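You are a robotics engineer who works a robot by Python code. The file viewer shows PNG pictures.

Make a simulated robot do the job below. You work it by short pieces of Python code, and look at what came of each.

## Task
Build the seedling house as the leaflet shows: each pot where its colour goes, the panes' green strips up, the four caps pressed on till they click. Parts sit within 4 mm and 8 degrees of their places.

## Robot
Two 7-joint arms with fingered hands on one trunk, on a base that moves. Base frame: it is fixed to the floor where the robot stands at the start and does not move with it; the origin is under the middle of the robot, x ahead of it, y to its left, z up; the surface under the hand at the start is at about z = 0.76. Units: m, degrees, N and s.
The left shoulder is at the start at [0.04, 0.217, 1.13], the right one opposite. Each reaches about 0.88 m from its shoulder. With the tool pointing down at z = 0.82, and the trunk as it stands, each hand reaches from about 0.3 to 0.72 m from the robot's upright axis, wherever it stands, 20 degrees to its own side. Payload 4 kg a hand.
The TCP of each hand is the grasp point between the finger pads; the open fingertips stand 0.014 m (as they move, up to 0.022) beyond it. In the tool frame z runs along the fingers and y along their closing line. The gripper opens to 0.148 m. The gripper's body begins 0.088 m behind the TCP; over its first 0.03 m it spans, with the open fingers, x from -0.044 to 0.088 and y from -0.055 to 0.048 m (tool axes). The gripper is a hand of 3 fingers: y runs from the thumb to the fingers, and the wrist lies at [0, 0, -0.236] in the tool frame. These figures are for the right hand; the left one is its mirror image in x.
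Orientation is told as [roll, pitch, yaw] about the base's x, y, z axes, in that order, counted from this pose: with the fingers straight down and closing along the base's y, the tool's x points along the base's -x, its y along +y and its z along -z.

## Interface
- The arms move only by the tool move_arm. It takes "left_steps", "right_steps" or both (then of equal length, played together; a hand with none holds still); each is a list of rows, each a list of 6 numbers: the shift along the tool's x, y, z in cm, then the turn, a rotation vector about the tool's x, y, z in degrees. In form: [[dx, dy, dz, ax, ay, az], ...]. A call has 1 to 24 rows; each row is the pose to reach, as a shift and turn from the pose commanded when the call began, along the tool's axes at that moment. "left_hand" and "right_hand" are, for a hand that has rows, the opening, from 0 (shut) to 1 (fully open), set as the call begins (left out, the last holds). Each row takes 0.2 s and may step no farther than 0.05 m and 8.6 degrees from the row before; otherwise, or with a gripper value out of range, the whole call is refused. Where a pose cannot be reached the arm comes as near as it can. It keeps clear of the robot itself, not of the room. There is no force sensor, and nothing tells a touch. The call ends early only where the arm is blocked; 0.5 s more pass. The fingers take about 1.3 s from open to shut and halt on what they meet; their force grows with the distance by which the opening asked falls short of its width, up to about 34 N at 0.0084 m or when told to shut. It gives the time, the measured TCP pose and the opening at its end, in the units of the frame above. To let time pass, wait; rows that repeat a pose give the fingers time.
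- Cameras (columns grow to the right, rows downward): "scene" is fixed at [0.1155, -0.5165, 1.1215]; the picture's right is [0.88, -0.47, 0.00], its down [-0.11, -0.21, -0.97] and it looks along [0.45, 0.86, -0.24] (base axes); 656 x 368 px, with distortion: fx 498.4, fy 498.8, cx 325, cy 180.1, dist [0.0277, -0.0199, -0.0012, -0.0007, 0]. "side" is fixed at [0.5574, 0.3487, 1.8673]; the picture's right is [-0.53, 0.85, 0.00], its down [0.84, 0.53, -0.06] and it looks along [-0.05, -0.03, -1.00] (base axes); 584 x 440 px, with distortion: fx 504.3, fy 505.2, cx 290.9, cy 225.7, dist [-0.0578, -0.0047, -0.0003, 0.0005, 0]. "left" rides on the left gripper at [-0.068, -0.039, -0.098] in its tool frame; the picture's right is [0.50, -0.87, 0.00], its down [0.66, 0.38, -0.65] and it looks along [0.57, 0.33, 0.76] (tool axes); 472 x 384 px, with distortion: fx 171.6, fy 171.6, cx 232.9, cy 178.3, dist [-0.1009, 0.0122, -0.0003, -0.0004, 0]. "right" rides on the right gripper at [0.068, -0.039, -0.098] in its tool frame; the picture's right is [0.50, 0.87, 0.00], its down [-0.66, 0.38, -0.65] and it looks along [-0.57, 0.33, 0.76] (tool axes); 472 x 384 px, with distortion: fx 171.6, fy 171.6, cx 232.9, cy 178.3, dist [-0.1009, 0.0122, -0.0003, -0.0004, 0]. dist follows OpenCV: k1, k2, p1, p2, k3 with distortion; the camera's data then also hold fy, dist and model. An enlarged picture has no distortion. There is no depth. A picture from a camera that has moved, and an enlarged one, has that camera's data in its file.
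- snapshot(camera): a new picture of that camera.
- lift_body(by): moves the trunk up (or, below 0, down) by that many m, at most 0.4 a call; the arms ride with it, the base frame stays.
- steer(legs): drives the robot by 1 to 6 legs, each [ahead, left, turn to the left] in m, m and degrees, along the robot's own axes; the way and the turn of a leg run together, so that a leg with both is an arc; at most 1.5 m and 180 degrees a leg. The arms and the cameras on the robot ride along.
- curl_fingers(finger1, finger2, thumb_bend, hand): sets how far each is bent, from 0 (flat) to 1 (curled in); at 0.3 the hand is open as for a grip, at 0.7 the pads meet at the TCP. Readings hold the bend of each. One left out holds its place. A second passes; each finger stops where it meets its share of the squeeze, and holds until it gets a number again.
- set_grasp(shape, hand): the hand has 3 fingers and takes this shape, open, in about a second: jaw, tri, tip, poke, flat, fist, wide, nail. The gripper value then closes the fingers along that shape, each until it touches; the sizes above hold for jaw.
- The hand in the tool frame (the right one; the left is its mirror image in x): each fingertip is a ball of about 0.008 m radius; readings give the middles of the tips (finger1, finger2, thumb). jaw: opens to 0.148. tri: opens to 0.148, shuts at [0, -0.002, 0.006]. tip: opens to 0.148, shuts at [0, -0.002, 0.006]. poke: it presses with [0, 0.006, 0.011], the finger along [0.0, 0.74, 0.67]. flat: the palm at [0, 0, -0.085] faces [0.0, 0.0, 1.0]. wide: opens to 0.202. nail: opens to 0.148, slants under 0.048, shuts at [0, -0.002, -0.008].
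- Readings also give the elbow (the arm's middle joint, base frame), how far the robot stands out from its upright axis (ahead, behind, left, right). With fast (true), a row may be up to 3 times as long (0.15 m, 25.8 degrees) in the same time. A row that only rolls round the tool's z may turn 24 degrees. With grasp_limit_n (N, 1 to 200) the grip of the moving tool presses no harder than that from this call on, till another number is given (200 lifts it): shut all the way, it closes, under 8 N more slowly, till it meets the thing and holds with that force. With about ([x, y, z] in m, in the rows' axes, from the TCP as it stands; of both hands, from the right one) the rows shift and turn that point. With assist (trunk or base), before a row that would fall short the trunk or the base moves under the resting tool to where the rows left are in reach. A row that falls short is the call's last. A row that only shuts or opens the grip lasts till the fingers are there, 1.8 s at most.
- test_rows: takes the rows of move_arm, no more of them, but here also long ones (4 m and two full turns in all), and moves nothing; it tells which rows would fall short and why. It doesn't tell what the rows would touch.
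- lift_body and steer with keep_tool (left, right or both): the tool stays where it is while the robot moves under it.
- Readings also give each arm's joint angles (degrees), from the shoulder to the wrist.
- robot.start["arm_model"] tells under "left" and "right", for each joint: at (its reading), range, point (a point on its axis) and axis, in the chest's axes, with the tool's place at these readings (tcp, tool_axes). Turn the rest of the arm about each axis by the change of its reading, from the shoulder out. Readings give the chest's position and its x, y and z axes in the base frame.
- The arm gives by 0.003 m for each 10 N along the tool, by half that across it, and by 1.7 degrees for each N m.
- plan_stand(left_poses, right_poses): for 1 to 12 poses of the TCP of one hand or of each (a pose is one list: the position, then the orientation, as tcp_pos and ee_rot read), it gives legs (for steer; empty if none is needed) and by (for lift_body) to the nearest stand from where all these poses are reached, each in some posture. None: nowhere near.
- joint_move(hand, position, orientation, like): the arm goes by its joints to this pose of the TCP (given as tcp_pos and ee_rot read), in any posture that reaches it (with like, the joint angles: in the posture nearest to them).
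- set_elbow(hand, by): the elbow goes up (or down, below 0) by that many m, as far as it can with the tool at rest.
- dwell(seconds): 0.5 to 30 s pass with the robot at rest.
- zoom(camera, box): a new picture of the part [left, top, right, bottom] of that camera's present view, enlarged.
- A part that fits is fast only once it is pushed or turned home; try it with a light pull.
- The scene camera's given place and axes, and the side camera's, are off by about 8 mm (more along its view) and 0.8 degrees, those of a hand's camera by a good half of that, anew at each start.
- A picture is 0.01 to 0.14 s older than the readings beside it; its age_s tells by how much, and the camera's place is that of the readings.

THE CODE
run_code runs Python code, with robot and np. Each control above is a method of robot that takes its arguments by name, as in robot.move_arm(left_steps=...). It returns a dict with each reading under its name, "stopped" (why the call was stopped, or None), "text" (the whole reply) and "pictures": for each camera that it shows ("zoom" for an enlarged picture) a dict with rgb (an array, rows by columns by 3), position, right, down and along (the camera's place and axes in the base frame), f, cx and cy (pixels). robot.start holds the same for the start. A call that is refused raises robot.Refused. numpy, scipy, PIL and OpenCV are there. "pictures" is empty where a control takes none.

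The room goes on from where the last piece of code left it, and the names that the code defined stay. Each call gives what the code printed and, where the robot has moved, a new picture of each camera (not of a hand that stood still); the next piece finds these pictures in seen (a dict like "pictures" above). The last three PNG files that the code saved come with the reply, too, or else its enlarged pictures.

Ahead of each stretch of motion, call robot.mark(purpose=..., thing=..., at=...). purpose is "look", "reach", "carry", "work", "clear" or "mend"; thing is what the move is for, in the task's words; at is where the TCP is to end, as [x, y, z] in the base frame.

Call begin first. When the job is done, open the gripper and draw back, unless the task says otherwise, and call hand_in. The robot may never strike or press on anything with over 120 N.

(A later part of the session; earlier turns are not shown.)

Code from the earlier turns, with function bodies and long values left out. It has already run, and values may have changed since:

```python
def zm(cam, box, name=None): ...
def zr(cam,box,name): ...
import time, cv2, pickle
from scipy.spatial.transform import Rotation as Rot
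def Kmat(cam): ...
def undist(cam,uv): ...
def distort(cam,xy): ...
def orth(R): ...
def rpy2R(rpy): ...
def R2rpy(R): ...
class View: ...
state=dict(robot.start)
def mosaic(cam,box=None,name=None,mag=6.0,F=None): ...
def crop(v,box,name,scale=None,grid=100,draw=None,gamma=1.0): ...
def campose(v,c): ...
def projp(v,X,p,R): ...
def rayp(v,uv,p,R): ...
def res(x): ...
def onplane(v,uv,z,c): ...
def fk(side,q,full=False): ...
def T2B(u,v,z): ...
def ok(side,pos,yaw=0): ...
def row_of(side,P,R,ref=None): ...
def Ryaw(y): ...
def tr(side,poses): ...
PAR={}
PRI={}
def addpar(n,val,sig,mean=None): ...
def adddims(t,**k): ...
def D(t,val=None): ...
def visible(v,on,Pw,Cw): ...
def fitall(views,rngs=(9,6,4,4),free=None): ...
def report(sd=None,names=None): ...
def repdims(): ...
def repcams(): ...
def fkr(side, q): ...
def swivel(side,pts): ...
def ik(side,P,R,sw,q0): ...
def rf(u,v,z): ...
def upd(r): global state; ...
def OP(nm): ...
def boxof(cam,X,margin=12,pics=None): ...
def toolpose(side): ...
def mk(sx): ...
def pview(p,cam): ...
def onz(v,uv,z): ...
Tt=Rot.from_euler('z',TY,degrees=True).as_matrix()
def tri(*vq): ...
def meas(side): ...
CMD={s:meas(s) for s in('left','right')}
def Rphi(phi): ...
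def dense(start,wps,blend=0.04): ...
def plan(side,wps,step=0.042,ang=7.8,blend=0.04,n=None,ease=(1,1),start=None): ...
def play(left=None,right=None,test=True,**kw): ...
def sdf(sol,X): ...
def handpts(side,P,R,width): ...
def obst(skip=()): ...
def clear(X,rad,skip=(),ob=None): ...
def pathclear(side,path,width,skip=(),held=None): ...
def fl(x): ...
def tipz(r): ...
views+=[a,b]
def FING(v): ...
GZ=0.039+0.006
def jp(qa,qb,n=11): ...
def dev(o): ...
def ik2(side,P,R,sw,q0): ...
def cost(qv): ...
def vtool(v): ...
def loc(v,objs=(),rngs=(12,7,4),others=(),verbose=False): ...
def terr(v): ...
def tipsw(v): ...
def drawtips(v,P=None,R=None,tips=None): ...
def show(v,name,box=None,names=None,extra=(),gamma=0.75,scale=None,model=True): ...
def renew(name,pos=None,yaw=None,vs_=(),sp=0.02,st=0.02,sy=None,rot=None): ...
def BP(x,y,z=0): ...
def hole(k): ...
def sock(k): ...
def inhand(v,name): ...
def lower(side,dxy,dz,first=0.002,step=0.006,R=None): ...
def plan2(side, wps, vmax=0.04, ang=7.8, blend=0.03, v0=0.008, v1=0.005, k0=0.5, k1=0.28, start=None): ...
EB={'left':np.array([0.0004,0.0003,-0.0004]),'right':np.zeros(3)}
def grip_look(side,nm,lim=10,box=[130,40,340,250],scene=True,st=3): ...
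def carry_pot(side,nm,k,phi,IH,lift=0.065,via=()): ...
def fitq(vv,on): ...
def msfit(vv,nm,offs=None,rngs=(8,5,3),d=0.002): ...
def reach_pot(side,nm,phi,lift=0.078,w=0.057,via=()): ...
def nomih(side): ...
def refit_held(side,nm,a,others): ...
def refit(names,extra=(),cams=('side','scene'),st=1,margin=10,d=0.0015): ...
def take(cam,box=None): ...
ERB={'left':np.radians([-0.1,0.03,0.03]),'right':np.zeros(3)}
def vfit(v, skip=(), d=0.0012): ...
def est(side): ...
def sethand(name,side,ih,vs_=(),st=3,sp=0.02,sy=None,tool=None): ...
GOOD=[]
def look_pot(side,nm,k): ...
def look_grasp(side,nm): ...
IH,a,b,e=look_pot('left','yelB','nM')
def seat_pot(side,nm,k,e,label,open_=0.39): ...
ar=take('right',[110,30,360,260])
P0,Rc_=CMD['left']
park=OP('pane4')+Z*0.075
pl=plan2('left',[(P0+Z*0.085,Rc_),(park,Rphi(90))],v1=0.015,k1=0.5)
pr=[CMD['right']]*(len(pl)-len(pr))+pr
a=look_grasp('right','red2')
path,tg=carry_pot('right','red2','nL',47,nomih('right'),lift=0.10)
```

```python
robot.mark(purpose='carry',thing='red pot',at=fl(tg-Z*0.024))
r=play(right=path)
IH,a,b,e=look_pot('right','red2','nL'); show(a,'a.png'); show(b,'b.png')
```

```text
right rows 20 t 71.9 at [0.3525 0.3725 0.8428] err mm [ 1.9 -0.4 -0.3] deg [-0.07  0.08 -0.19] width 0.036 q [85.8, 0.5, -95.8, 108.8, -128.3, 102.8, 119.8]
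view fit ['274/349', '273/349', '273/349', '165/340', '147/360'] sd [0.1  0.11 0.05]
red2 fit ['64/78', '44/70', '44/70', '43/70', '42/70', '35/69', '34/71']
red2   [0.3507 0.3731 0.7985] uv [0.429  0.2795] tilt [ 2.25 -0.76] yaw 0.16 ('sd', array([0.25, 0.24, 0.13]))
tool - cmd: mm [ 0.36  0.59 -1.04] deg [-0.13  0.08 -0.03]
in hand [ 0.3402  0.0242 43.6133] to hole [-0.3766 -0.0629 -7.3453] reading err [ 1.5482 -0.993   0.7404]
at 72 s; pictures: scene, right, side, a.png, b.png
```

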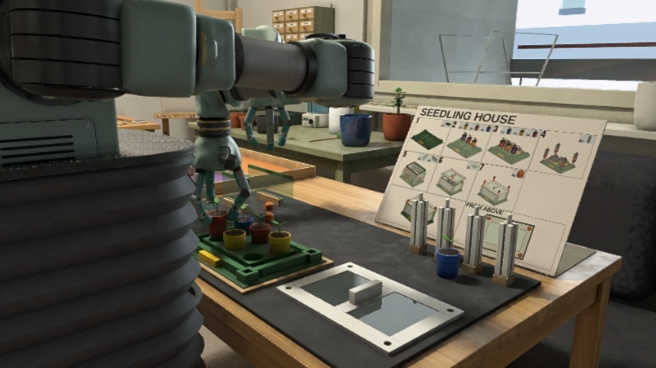

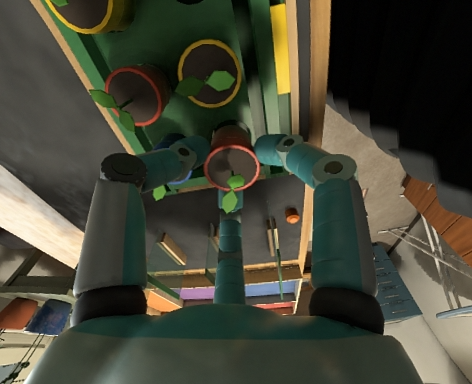

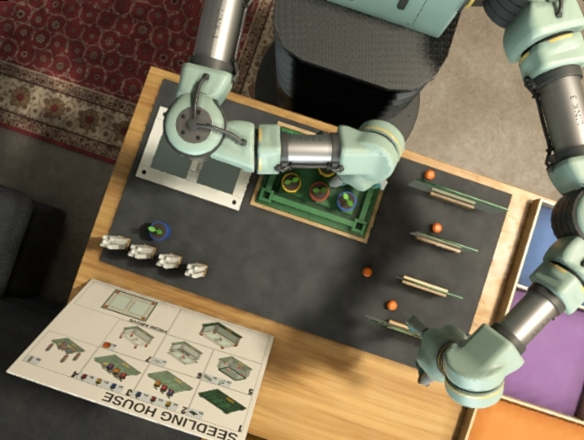

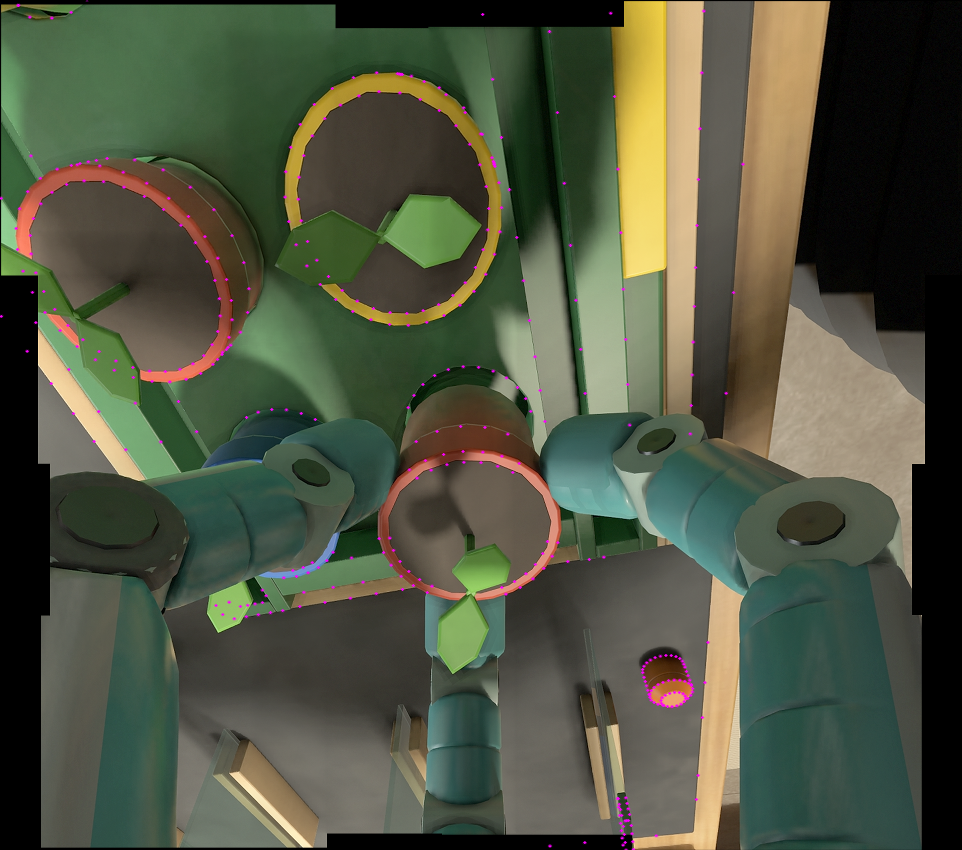

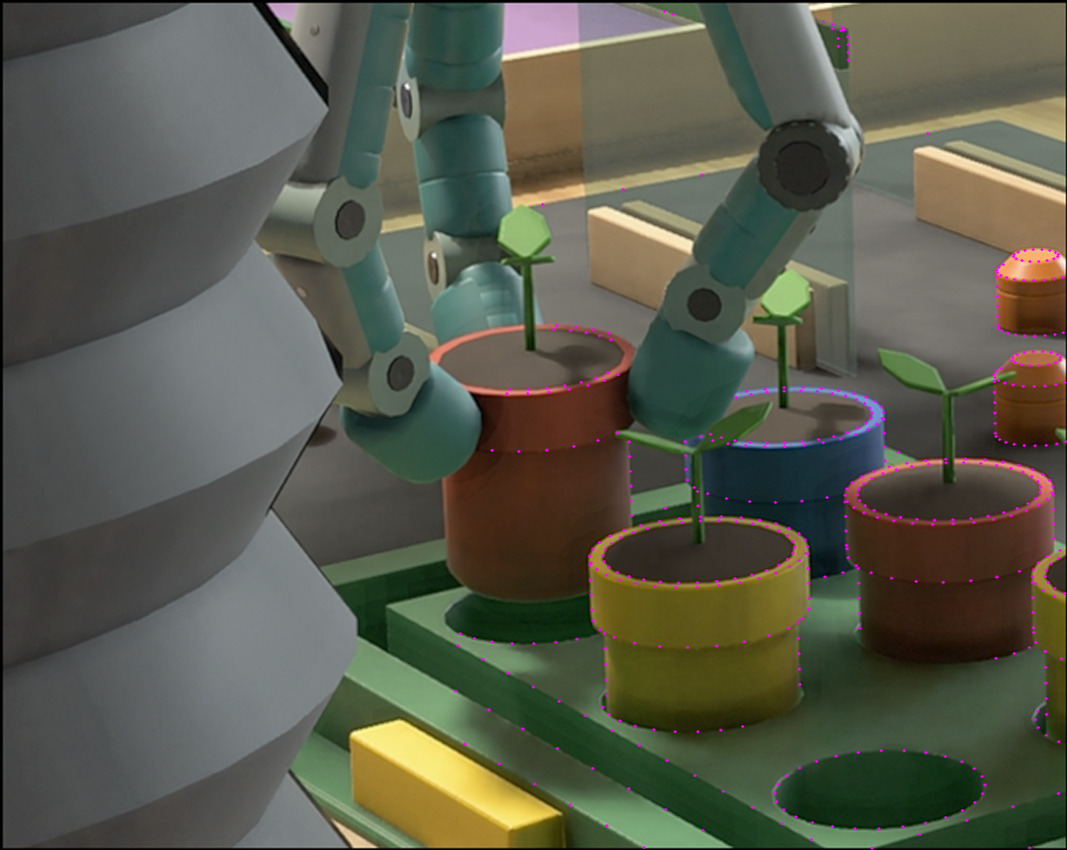

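```python
EB['right']=np.array([0.0002,0.0003,-0.0004])
a,b=seat_pot('right','red2','nL',e,'red pot',open_=0.355)
def Rtilt(phi,lean,dirdeg):
    # wrist leans by 'lean' degrees toward table direction dirdeg
    d=Tt@np.array([np.cos(np.radians(dirdeg)),np.sin(np.radians(dirdeg)),0]); return Rot.from_rotvec(np.cross(Z,d)*np.radians(lean)).as_matrix()@Rphi(phi)
for lean in(0,5,8,12):
    out=[]
    for ph in range(20,125,5):
        R=Rtilt(ph,lean,180); P=OP('blue2')+Z*0.039-R[:,2]*0.006
        out.append((ph,min(clear(*handpts('right',P+Z*h,R,0.052),skip=['blue2'])[0] for h in(0,0.02,0.04,0.06))))
    print(lean,[(p,round(c*1000)) for p,c in out])
```

```text
right rows 5 t 73.4 at [0.352  0.3719 0.8195] err mm [ 1.7 -1.1  0.1] deg [-0.14  0.06 -0.27] width 0.036 q [83.4, 0.4, -97.8, 108.0, -130.4, 101.1, 120.4]
view fit ['235/286', '235/286', '235/286', '119/297', '111/287'] sd [0.09 0.1  0.06]
red2 fit ['61/75', '39/64', '38/64', '36/69', '35/64', '34/64', '27/64']
red2   [0.3501 0.3724 0.7755] uv [0.4282 0.279 ] tilt [ 2.23 -0.47] yaw 0.09 ('sd', array([0.32, 0.24, 0.13]))
tool - cmd: mm [ 0.23  0.18 -0.69] deg [-0.15  0.09 -0.18]
in hand [ 0.705   0.0134 43.1584] to hole [ 0.2294  0.6022 15.5878] reading err [ 1.4853 -1.2649  0.8355]
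right rows 1 t 74.5 at [0.352  0.3715 0.8195] err mm [ 1.7 -1.4  0.1] deg [-0.15  0.05 -0.27] width 0.0529 q [83.4, 0.4, -97.8, 108.0, -130.4, 101.2, 120.4]
0 [(20, -9), (25, -5), (30, -1), (35, 4), (40, 3), (45, -2), (50, -6), (55, -10), (60, -12), (65, -16), (70, -19), (75, -20), (80, -16), (85, -12), (90, -6), (95, -3), (100, 1), (105, 4), (110, 2), (115, -3), (120, -8)]
5 [(20, -5), (25, -1), (30, 4), (35, 8), (40, 4), (45, 0), (50, -4), (55, -8), (60, -12), (65, -15), (70, -18), (75, -21), (80, -17), (85, -12), (90, -6), (95, -3), (100, 1), (105, 4), (110, 2), (115, -3), (120, -8)]
8 [(20, -2), (25, 2), (30, 6), (35, 9), (40, 5), (45, 1), (50, -3), (55, -7), (60, -11), (65, -14), (70, -18), (75, -22), (80, -17), (85, -12), (90, -6), (95, -3), (100, 1), (105, 4), (110, 2), (115, -3), (120, -8)]
12 [(20, 1), (25, 5), (30, 10), (35, 10), (40, 6), (45, 3), (50, -1), (55, -5), (60, -9), (65, -13), (70, -16), (75, -18), (80, -17), (85, -12), (90, -6), (95, -2), (100, 1), (105, 5), (110, 2), (115, -3), (120, -8)]
at 75 s; pictures: scene, right, side, 870_zoom.png, 872_zoom.png, 873_zoom.png
```

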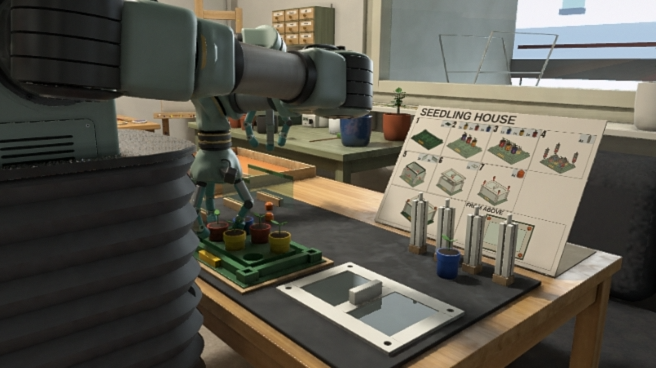

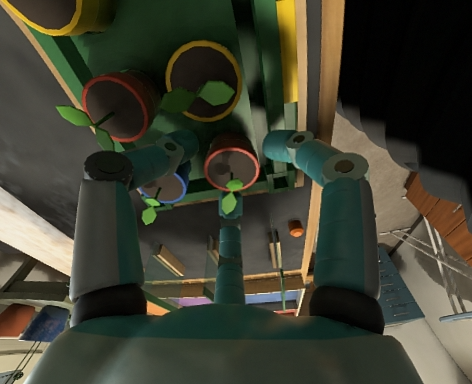

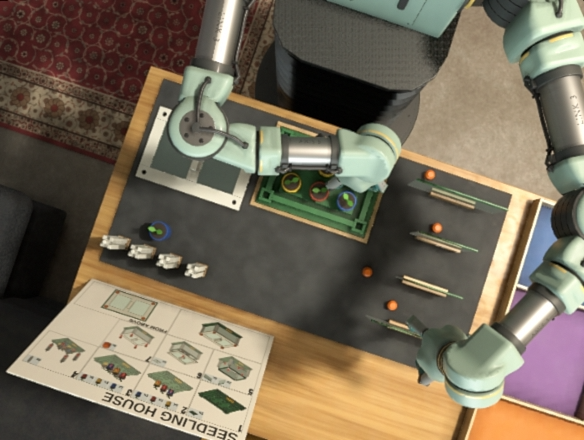

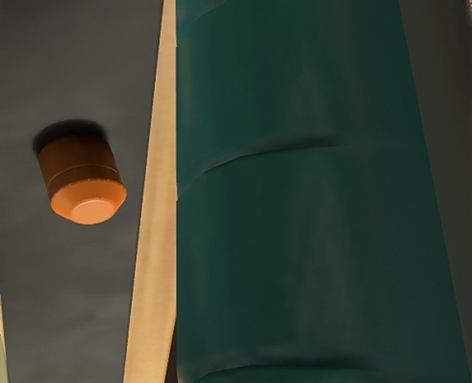

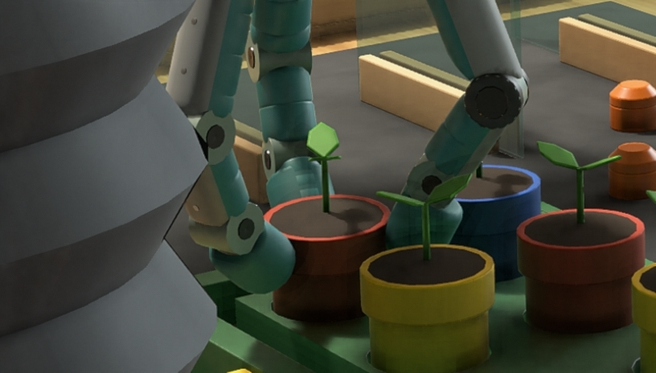

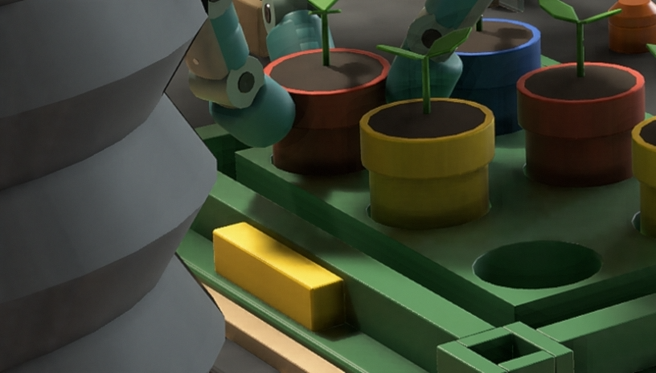

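```python
Rb=Rtilt(34,5,180); tg=OP('blue2')+Z*0.039-Rb[:,2]*0.006-EB['right']
P0,Rc_=CMD['right']
path=plan2('right',[(P0+Z*0.09,Rc_),(np.r_[(tg-Tt[:,0]*0.008)[:2],P0[2]+0.09],Rb),(tg,Rb)],blend=0.03,k1=0.24,vmax=0.045)
print(len(path),pathclear('right',path[:8],0.053),pathclear('right',path[8:],0.053,['blue2']))
robot.mark(purpose='reach',thing='blue pot',at=fl(tg))
r=play(right=path)
a=take('right',[110,30,360,260]); vfit(a); e=terr(a); GOOD.append(a); P,R=vtool(a); print('rim rel tips',R.T@(OP('blue2')+Z*0.039-P)*1000-[0,0,6],'reading err',(meas('right')[0]-P)*1000)
show(a,'a.png',extra=drawtips(a)); b=take('scene',[400,200,510,300]); show(b,'b.png',extra=drawtips(b,P,R,a.tips))
```

```text
21 (0.0014, 'red1') (0.0072, 'post1')
right rows 21 t 79.2 at [0.6716 0.0829 0.8131] err mm [ 2.6 -1.7  1.3] deg [-0.2   0.21  0.29] width 0.0527 q [85.0, 39.5, -98.1, 79.7, -120.5, 88.0, 71.3]
view fit ['162/208', '144/210', '116/210', '67/209', '48/210'] sd [0.14 0.15 0.09]
tool - cmd: mm [ 2.06 -1.13 -0.2 ] deg [-0.25  0.19  0.29]
rim rel tips [0.1608 2.3505 0.0759] reading err [ 0.5232 -0.5694  1.4702]
at 79 s; pictures: scene, right, side, a.png, b.png
```

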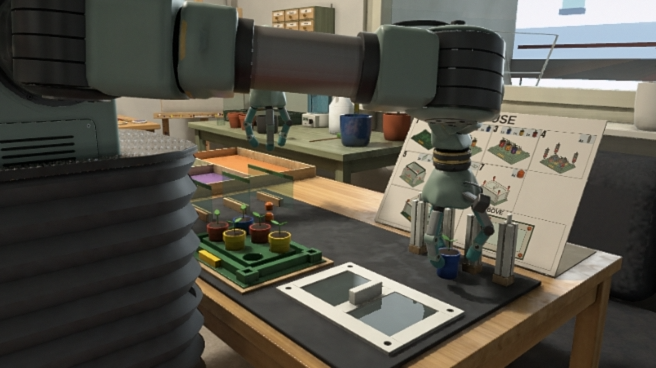

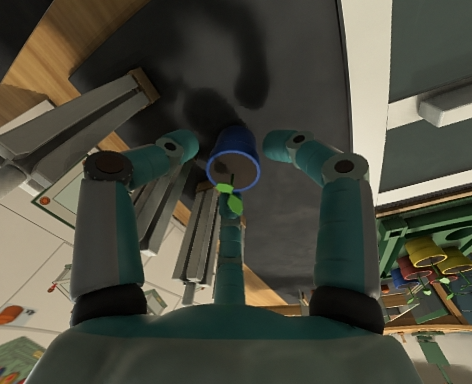

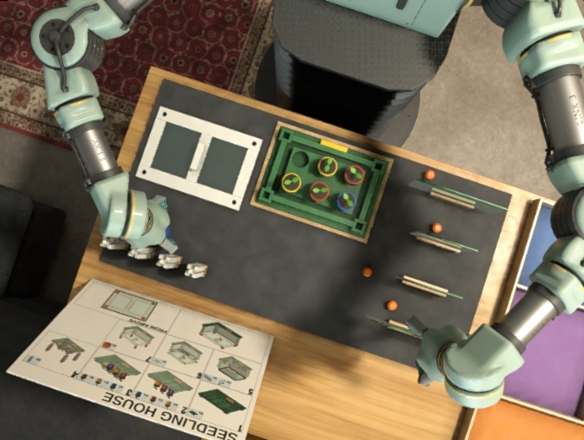

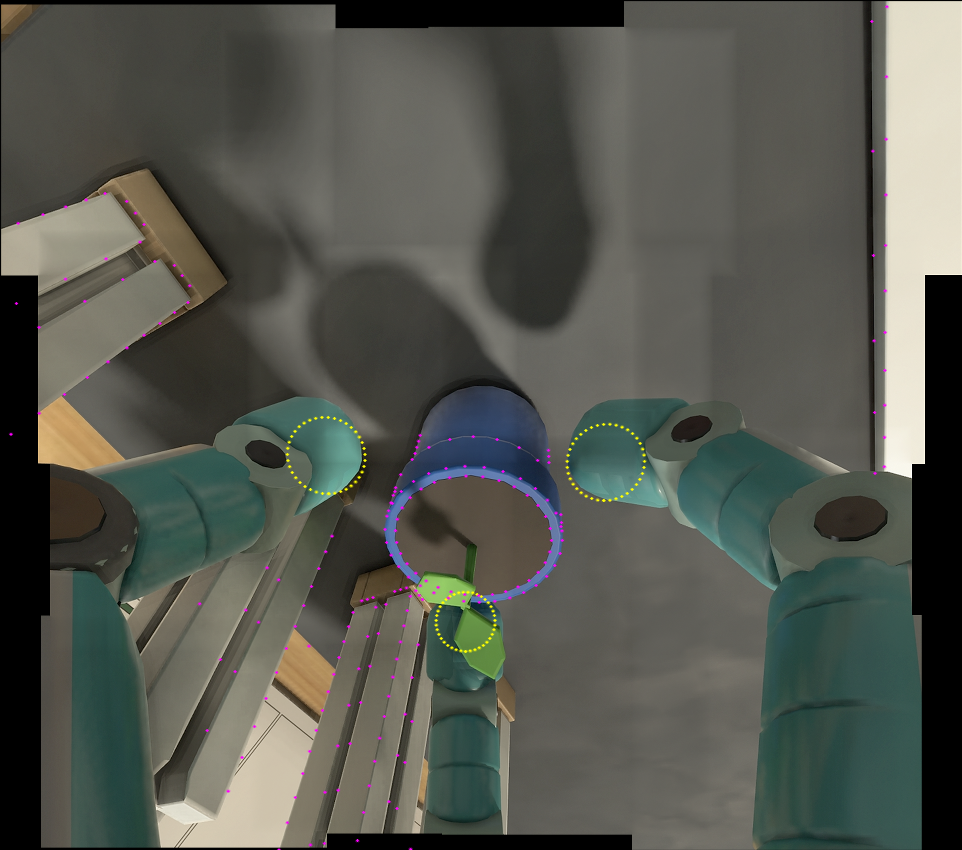

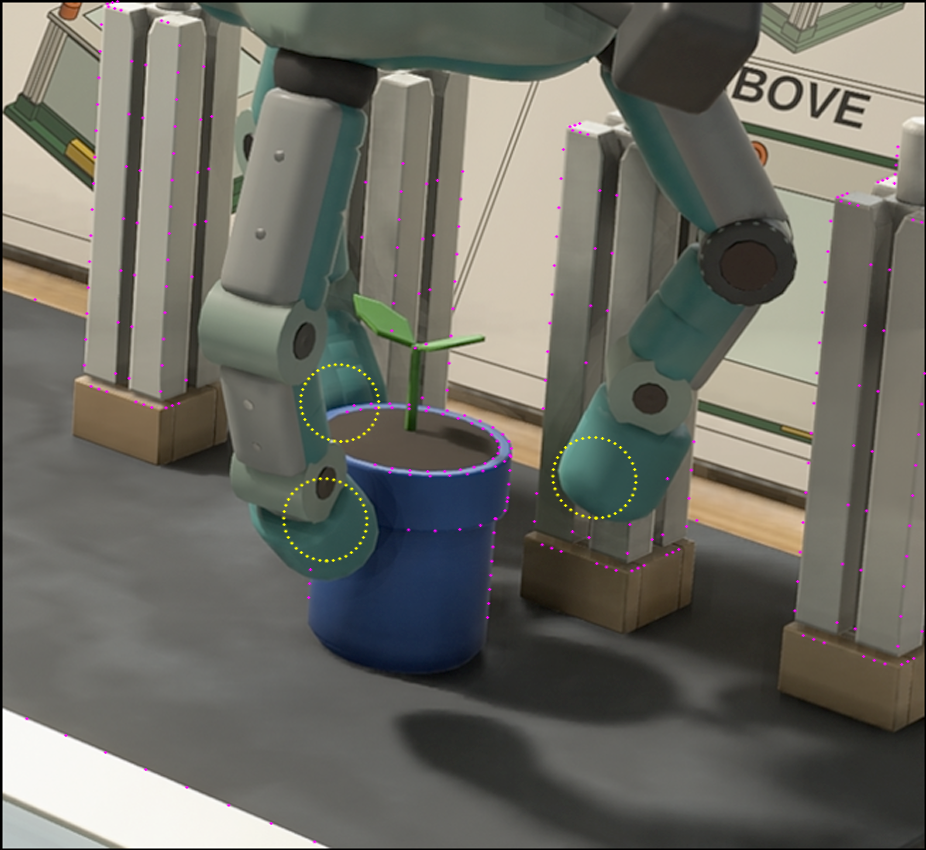

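```python
def nudge(side,dP,R=None):
    return play(**{side:[(CMD[side][0]+dP,CMD[side][1] if R is None else R)]})
d=OP('blue2')+Z*0.039-R[:,2]*0.006-P
r=nudge('right',d)
a=take('right',[110,30,360,260]); vfit(a); e=terr(a); GOOD.append(a); P,R=vtool(a); rel=R.T@(OP('blue2')+Z*0.039-P)*1000-[0,0,6]; print('rim rel tips',rel,'reading err',(meas('right')[0]-P)*1000)
if np.hypot(*rel[:2])<1.2:
    r=play(right=[CMD['right']],right_hand=0.0,grasp_limit_n=10); print(state['right_fingertips'])
    a=take('right',[110,30,360,260]); b=take('scene',[400,200,510,300]); vfit(a,['blue2']); renew('blue2',vs_=[a,b],st=2,sp=0.003); sd=msfit([a,b],'blue2',d=0.001); report(sd,['blue2']); IH=inhand(a,'blue2'); terr(a)
    print('rim centre in hand',(IH[0]+IH[1][:,2]*0.039)*1000,'reading err',(meas('right')[0]-vtool(a)[0])*1000); GOOD.append(a)
show(a,'a.png',extra=drawtips(a))
```

```text
right rows 1 t 79.7 at [0.6689 0.085  0.8124] err mm [ 1.8 -1.   0.8] deg [-0.22  0.23  0.22] width 0.0527 q [85.0, 39.6, -98.1, 80.3, -120.7, 88.1, 71.9]
view fit ['174/213', '170/213', '137/211', '95/215', '62/212'] sd [0.14 0.15 0.1 ]
tool - cmd: mm [ 1.54 -0.93 -0.17] deg [-0.22  0.18  0.24]
rim rel tips [-0.1918 -0.5256  0.0617] reading err [ 0.2326 -0.099   0.9789]
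right rows 1 t 81.0 at [0.669  0.0851 0.8123] err mm [ 1.8 -1.   0.7] deg [-0.21  0.27  0.27] width 0.0377 q [85.0, 39.6, -98.1, 80.3, -120.7, 88.1, 71.9]
[[0.0219, 0.0112, 0.0049], [-0.0221, 0.013, 0.0054], [-0.0003, -0.0263, 0.0061]]
view fit ['98/123', '92/121', '82/117', '81/121', '39/127'] sd [0.18 0.2  0.11]
blue2 fit ['69/83', '69/83', '69/83', '68/83', '67/85', '59/84', '54/83']
blue2  [0.6699 0.0844 0.7669] uv [ 0.6708 -0.0764] tilt [0.44 0.04] yaw -0.00 ('sd', array([0.23, 0.23, 0.13]))
tool - cmd: mm [ 1.46 -0.74  0.04] deg [-0.18  0.15  0.21]
rim centre in hand [ 0.4139 -1.4541  5.8497] reading err [ 0.3232 -0.2273  0.6494]
at 81 s; pictures: scene, right, side, a.png
```

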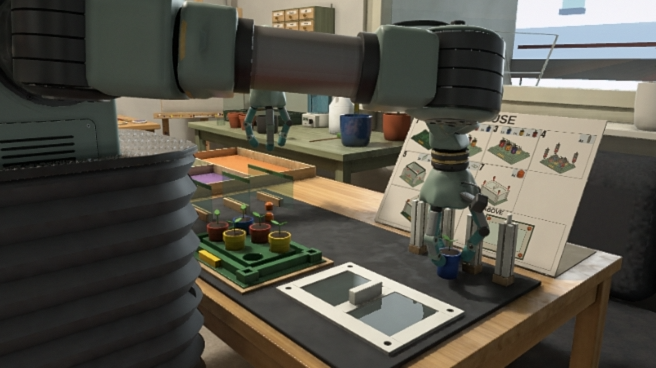

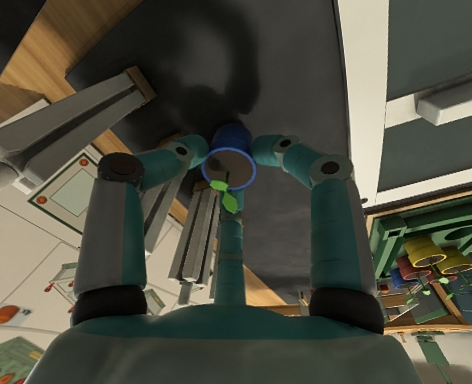

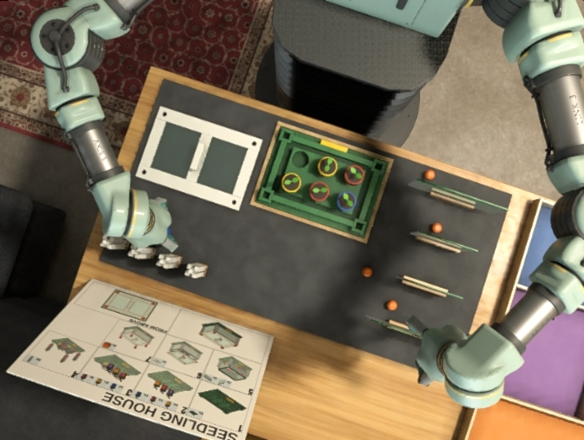

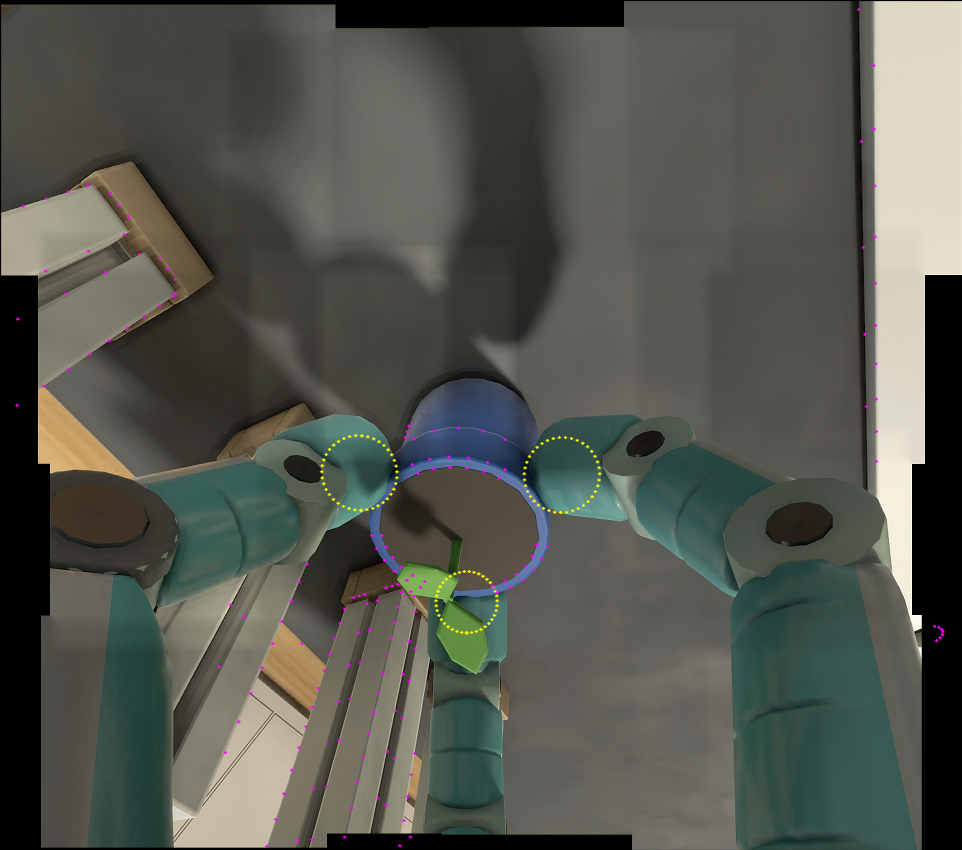

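```python
Rn=Rot.from_euler('z',-14,degrees=True).as_matrix()@Rb; P0,_=CMD['right']; EB['right']=np.array([0.0006,-0.0001,-0.0004]); ERB['right']=np.radians([-0.15,0.1,0.05])
tg=hole('nR')+Z*0.008-Rot.from_rotvec(ERB['right']).as_matrix()@Rn@IH[0]-EB['right']; zt=P0[2]+0.068
path=plan2('right',[(np.r_[(P0-Tt[:,0]*0.012)[:2],zt],Rb),(np.r_[tg[:2],zt],Rn),(tg,Rn)],blend=0.025,v1=0.006,k1=0.35)
print(len(path),pathclear('right',path,0.04,['blue2']))
robot.mark(purpose='carry',thing='blue pot',at=fl(tg-Z*0.024))
r=play(right=path)
IHB=IH
_nomih=nomih
def nomih(side): return IHB
IH,a,b,e=look_pot('right','blue2','nR'); show(a,'a.png'); show(b,'b.png')
```

```text
15 (0.0074, 'yelB')
right rows 15 t 84.5 at [0.378  0.2574 0.8453] err mm [0.9 0.  1. ] deg [0.14 0.15 0.05] width 0.0374 q [83.2, 18.1, -94.2, 128.7, -139.7, 111.1, 144.9]
view fit ['313/408', '313/407', '312/407', '274/407', '146/403'] sd [0.12 0.12 0.05]
blue2 fit ['80/88', '79/88', '79/88', '79/88', '79/88', '79/88', '77/87']
blue2  [0.3786 0.2563 0.8007] uv [0.4285 0.1595] tilt [0.48 0.19] yaw -14.18 ('sd', array([0.18, 0.21, 0.11]))
tool - cmd: mm [1.08 0.62 0.18] deg [0.13 0.12 0.03]
in hand [ 3.6438  0.4061 43.6175] to hole [ 0.119  -0.2907 -9.6271] reading err [-0.1424 -0.5901  0.845 ]
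at 84 s; pictures: scene, right, side, a.png, b.png
```

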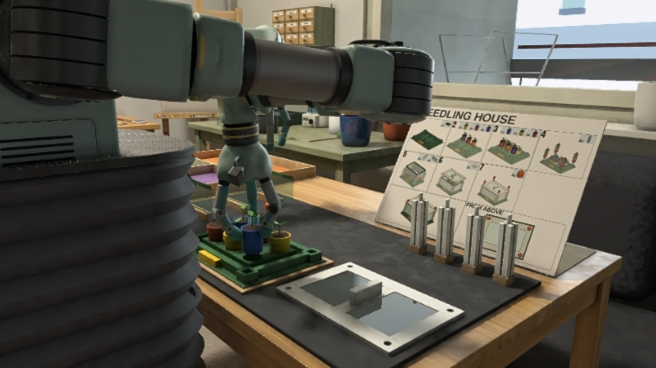

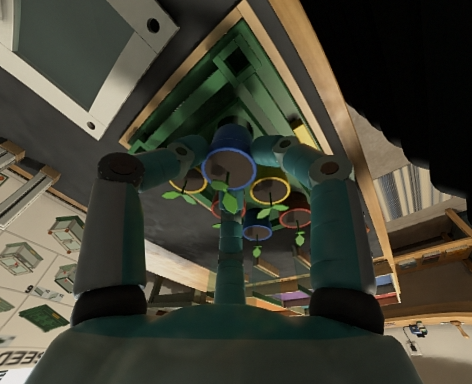

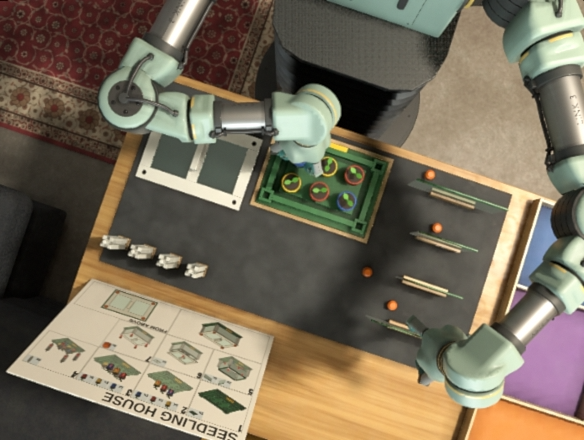

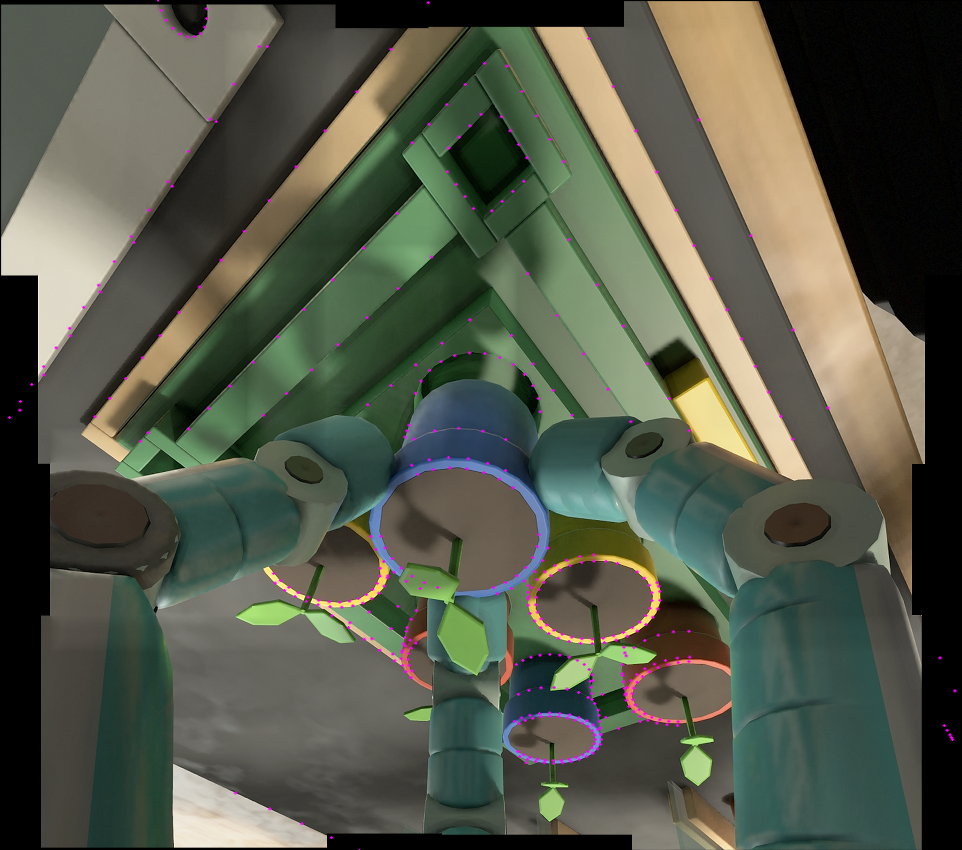

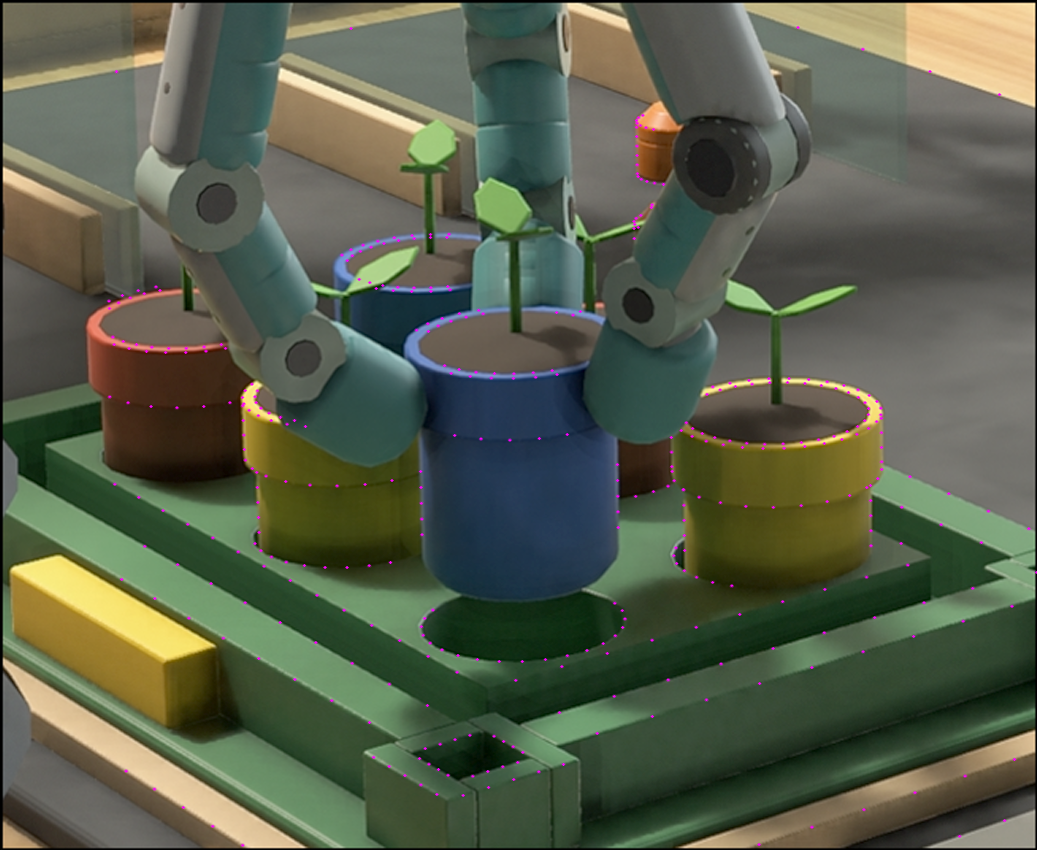

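```python
a,b=seat_pot('right','blue2','nR',e,'blue pot',open_=0.34)
nomih=_nomih
allv=views+GOOD
for v in views:
    if 'n_'+v.name in PRI: PRI['n_'+v.name][1][:3]=0.001; PRI['n_'+v.name][1][3:]=np.radians(0.1)
used=set(on for v in allv for on in v.objs.values())
static=[k for k in used if k.endswith('0') and '_' not in k[2:]]
for v in GOOD:
    v.obs={on:search(v,on,4) for on in v.objs.values() if on in static}
free=[k for k in PAR if k[:2]=='c_' or k[:4]=='dim_']+static+['n_'+v.name for v in allv if 'n_'+v.name in PAR]
old={k:PAR[k].copy() for k in PAR}
t=time.time(); sd=solve(allv,free,iters=4,verbose=True); print(time.time()-t)
report(sd,['base','roof','mat','post1','post2','post3','post4','pane4']); repdims()
for k in PAR:
    if k[:2]=='c_': print(k,(PAR[k][:3]*1000).round(2),np.degrees(PAR[k][3:]).round(3),'was',(old[k][:3]*1000).round(2),np.degrees(old[k][3:]).round(3),'sd',(sd[k][:3]*1000).round(2))
print((PAR['o_base0']-old['o_base0'])*1000)
```

```text
right rows 6 t 85.9 at [0.3786 0.2572 0.82  ] err mm [ 1.1 -0.2  1.8] deg [0.22 0.18 0.09] width 0.037 q [81.5, 18.0, -97.3, 127.7, -141.8, 108.2, 146.1]
view fit ['336/423', '336/423', '333/423', '307/423', '169/420'] sd [0.12 0.1  0.05]
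blue2 fit ['66/74', '66/74', '66/74', '66/74', '65/74', '65/74', '42/79']
blue2  [0.3794 0.2565 0.7752] uv [0.4293 0.1594] tilt [ 0.33 -0.89] yaw -14.19 ('sd', array([0.26, 0.25, 0.12]))
tool - cmd: mm [0.98 0.5  0.74] deg [0.14 0.13 0.01]
in hand [ 3.081   0.2164 43.7694] to hole [-0.7116 -0.3989 15.9474] reading err [ 0.1468 -0.6783  1.0343]
right rows 1 t 87.1 at [0.3775 0.2569 0.8198] err mm [ 0.1 -0.4  1.6] deg [0.15 0.17 0.13] width 0.0502 q [81.3, 18.0, -97.4, 127.6, -141.9, 108.2, 146.0]
n 17416 median|r| 0.4
3.455967903137207
base   [0.3923 0.3215 0.7909] uv [0.4572 0.2196] tilt [-0.  0.] yaw 13.68 ('sd', array([0.64, 0.65, 1.93]))
roof   [0.4916 0.0643 0.7728] uv [ 0.4929 -0.0539] tilt [0. 0.] yaw 13.70 ('sd', array([0.74, 0.72, 1.93]))
mat    [0.4949 0.3466 0.7663] uv [0.5628 0.2196] tilt [-0.    0.01] yaw 13.69 ('sd', array([0.61, 0.62, 1.93]))
post1  [0.7377 0.024  0.7796] uv [ 0.7225 -0.1512] tilt [-0.1   0.01] yaw 13.66 ('sd', array([0.79, 0.79, 1.93]))
post2  [0.7236 0.0824 0.7796] uv [ 0.7225 -0.0911] tilt [-0.06  0.03] yaw 13.92 ('sd', array([0.75, 0.74, 1.93]))
post3  [0.7094 0.1408 0.7798] uv [ 0.7226 -0.0311] tilt [-0.09 -0.06] yaw 13.19 ('sd', array([0.7 , 0.71, 1.93]))
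post4  [0.6952 0.1991 0.7799] uv [0.7226 0.029 ] tilt [-0.12 -0.01] yaw 13.43 ('sd', array([0.67, 0.68, 1.93]))
pane4  [0.5645 0.6523 0.8539] uv [0.7028 0.5002] tilt [ 0.15 -0.72] yaw 13.70 ('sd', array([0.71, 0.71, 1.92]))
base {'a': 68.13, 'b': 105.2, 'so': 13.27, 'si': 7.51, 'ta': 50.1, 'tb': 82.12, 'ha': 28.08, 'hb': 60.12, 'hr': 18.56, 'rw': 5.9, 'tz': 0.02, 'rz': -0.0, 'pz': -17.0}
frame {'a': 96.96, 'b': 133.95}
post {'w': 11.05, 's': 1.97, 'h': 90.25, 'pr': 4.03, 'ph': 104.99, 'tw': 6.0, 'tl': 14.0}
pot {'rb': 17.78, 'rr': 19.93, 'ri': 17.58, 'h': 44.77, 'hr': 33.17}
cap {'r': 9.87, 'hs': 14.42, 'rt': 5.67, 'h': 18.19}
paneL {'l': 99.18, 't': 1.32, 's': 9.69, 'h': 88.0}
paneS {'l': 61.97, 't': 1.35, 's': 9.52, 'h': 88.0}
roof {'a': 82.08, 'b': 120.1, 'ha': 68.11, 'hb': 105.15, 'hr': 5.22, 't': 5.48, 'ga': 30.0, 'gb': 7.0, 'gh': 22.0}
mat {'a': 215.54, 'b': 410.18}
c_side [-3.32 -1.88 -1.63] [-0.406  0.016 -0.049] was [-3.36 -2.31 -2.66] [-0.402  0.011 -0.038] sd [0.75 0.74 2.13]
c_scene [ -0.27   2.84 -11.76] [ 0.795 -0.284 -0.679] was [ -0.54   2.66 -13.08] [ 0.794 -0.274 -0.675] sd [1.48 1.87 1.43]
c_right [1.06 0.73 1.65] [ 0.293  0.224 -0.273] was [1.11 0.43 0.7 ] [ 0.277  0.216 -0.238] sd [0.73 1.38 1.5 ]
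c_left [ 2.85 -1.06 -0.67] [ 0.197  0.022 -0.288] was [ 3.02 -0.69 -0.7 ] [ 0.188  0.022 -0.29 ] sd [0.77 1.39 1.53]
[ 0.4414  0.3421 -0.224  -0.0456 -0.0294  0.1961]
at 87 s; pictures: scene, right, side, 992_zoom.png, 994_zoom.png, 995_zoom.png
```

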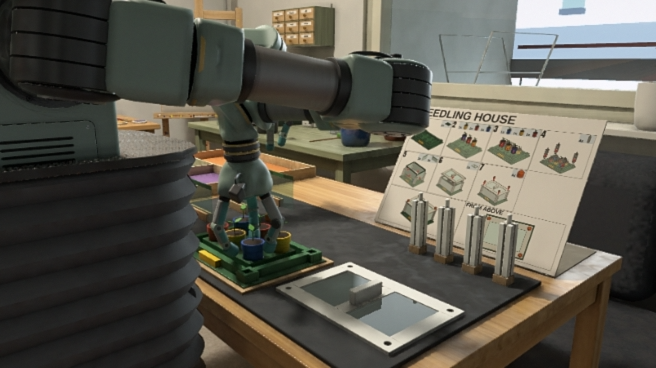

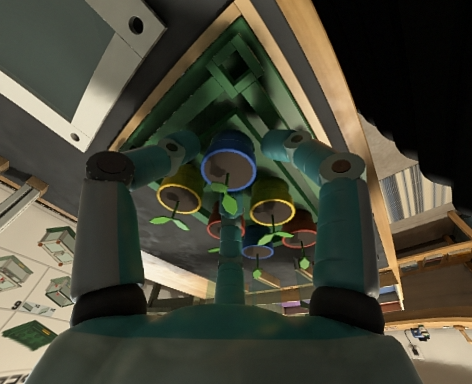

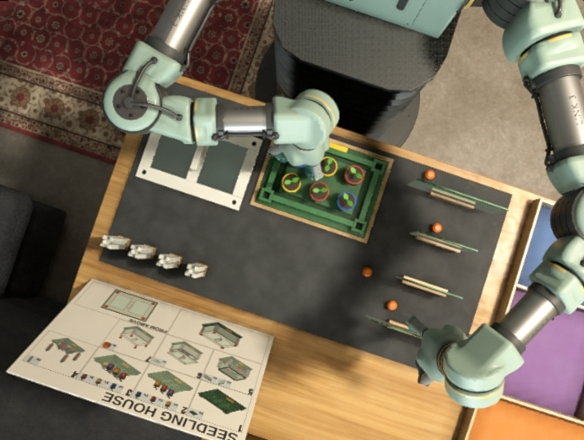

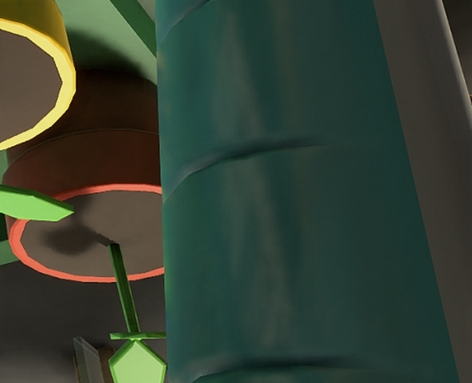

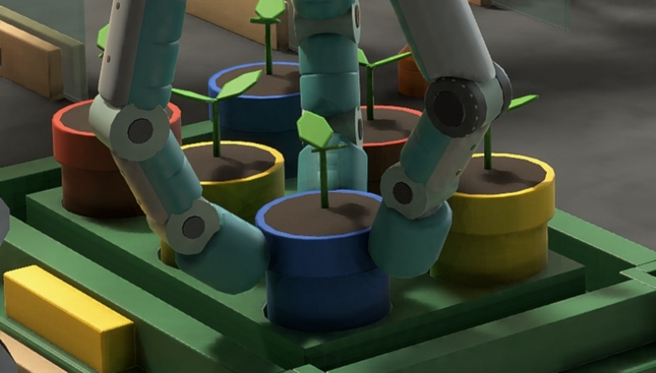

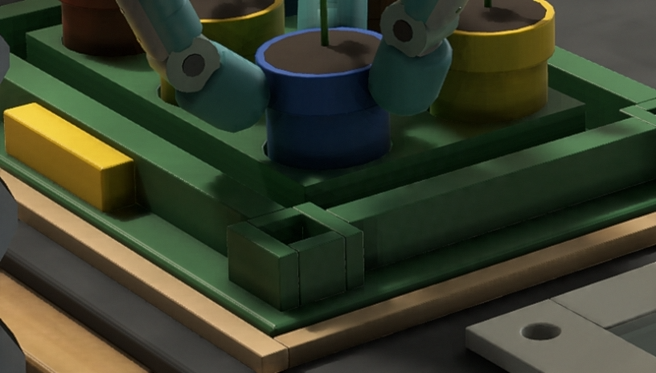

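```python
sh=(PAR['o_base0']-old['o_base0'])[:3]
for n in('red1','red2','blue1','blue2','yelA','yelB'): PAR[CUR[n]][:3]+=sh
PG=0.070; PD=0.0022
def post_grasp(nm,phi=45):
    R=Rphi(phi); return OP(nm)+Z*PG-R@np.array([0,PD,0.006]),R
EB['right']=np.array([0.0013,-0.0004,0.0002]); ERB['right']=np.radians([-0.05,0.15,0.1])
def cmdfor(side,P,R): return P-EB[side],Rot.from_rotvec(-ERB[side]).as_matrix()@R
tg,Rg=cmdfor('right',*post_grasp('post4')); P0,Rc_=CMD['right']
path=plan2('right',[(P0+Z*0.085,Rc_),(np.r_[tg[:2],0.925],Rg),(tg,Rg)],blend=0.03,k1=0.26,vmax=0.045)
print(len(path),pathclear('right',path[:8],0.050),pathclear('right',path[8:],0.05),pathclear('right',path[8:],0.05,['post4']))
robot.mark(purpose='reach',thing='post',at=fl(tg))
r=play(right=path,right_hand=0.32)
def look_at_post(nm,phi=45):
    a=take('right',[110,30,360,260]); vfit(a); e=terr(a); GOOD.append(a); P,R=vtool(a); Pg,Rg=post_grasp(nm,phi); d=Pg-P
    print('to grasp mm',d*1000,'fit',fitq([a],CUR[nm]),'reading err',(meas('right')[0]-P)*1000); return a,d
a,d=look_at_post('post4'); P,R=vtool(a)
show(a,'a.png',extra=drawtips(a)); b=take('scene',[385,170,470,262]); show(b,'b.png',extra=drawtips(b,P,R,a.tips))
vv=refit(['red1','red2','blue1','blue2','yelA','yelB'])
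for n,k in(('yelA','fR'),('red1','fM'),('blue1','fL'),('red2','nL'),('yelB','nM'),('blue2','nR')): print(n,Tt.T@(OP(n)-hole(k))*1000)
show(vv[0],'c.png',model=False,scale=1.2)
```

```text
17 (0.0015, 'blue2') (0.0074, 'post4') (0.0153, 'post3')
right rows 17 t 91.8 at [0.6984 0.1981 0.8561] err mm [ 2.6 -0.2  0.4] deg [-0.01  0.08 -0.23] width 0.0478 q [90.1, 18.7, -99.7, 54.7, -113.6, 97.7, 51.2]
view fit ['159/179', '151/179', '140/179', '99/179', '90/180'] sd [0.11 0.13 0.13]
tool - cmd: mm [ 1.98 -0.39 -0.03] deg [-0.15  0.14 -0.25]
to grasp mm [-0.6829 -0.0112  0.2332] fit (np.float64(103.57673232690183), 115) reading err [0.6506 0.1444 0.4563]
red1 fit ['133/160', '133/160', '133/160', '133/160', '133/160', '132/159', '132/159']
red1   [0.4195 0.3284 0.7744] uv [0.4853 0.2198] tilt [-0.1  -0.03] yaw 0.16 ('sd', array([0.25, 0.21, 0.08]))
red2 fit ['132/141', '132/141', '132/141', '129/140', '128/140', '126/140', '70/139']
red2   [0.3504 0.3722 0.7744] uv [0.4285 0.2788] tilt [-0.1  -0.04] yaw 0.09 ('sd', array([0.25, 0.21, 0.07]))
blue1 fit ['133/158', '133/158', '133/158', '133/158', '133/158', '132/158', '132/158']
blue1  [0.4061 0.3875 0.7743] uv [0.4863 0.2804] tilt [-0.16 -0.14] yaw -0.00 ('sd', array([0.24, 0.21, 0.08]))
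blue2 fit ['153/171', '153/171', '153/171', '153/171', '153/171', '153/171', '153/171']
blue2  [0.3797 0.2567 0.7744] uv [0.4297 0.1596] tilt [-0.07  0.01] yaw -14.19 ('sd', array([0.18, 0.19, 0.07]))
yelA fit ['157/170', '157/170', '157/170', '157/170', '157/170', '157/170', '157/170']
yelA   [0.435  0.269  0.7743] uv [0.4863 0.1584] tilt [-0.07 -0.1 ] yaw 0.05 ('sd', array([0.19, 0.19, 0.07]))
yelB fit ['147/161', '147/161', '147/161', '147/161', '147/161', '147/161', '147/161']
yelB   [0.3653 0.3152 0.7744] uv [0.4295 0.2199] tilt [-0.05  0.  ] yaw -0.02 ('sd', array([0.2 , 0.2 , 0.07]))
yelA [  1.0296  -1.0462 -16.5571]
red1 [  0.0376   0.261  -16.5288]
blue1 [  0.9779   0.6893 -16.5367]
red2 [ -0.6448  -0.9417 -16.5005]
yelB [  0.4256   0.2726 -16.5051]
blue2 [  0.5756   0.1347 -16.516 ]
at 92 s; pictures: scene, right, side, a.png, b.png, c.png
```

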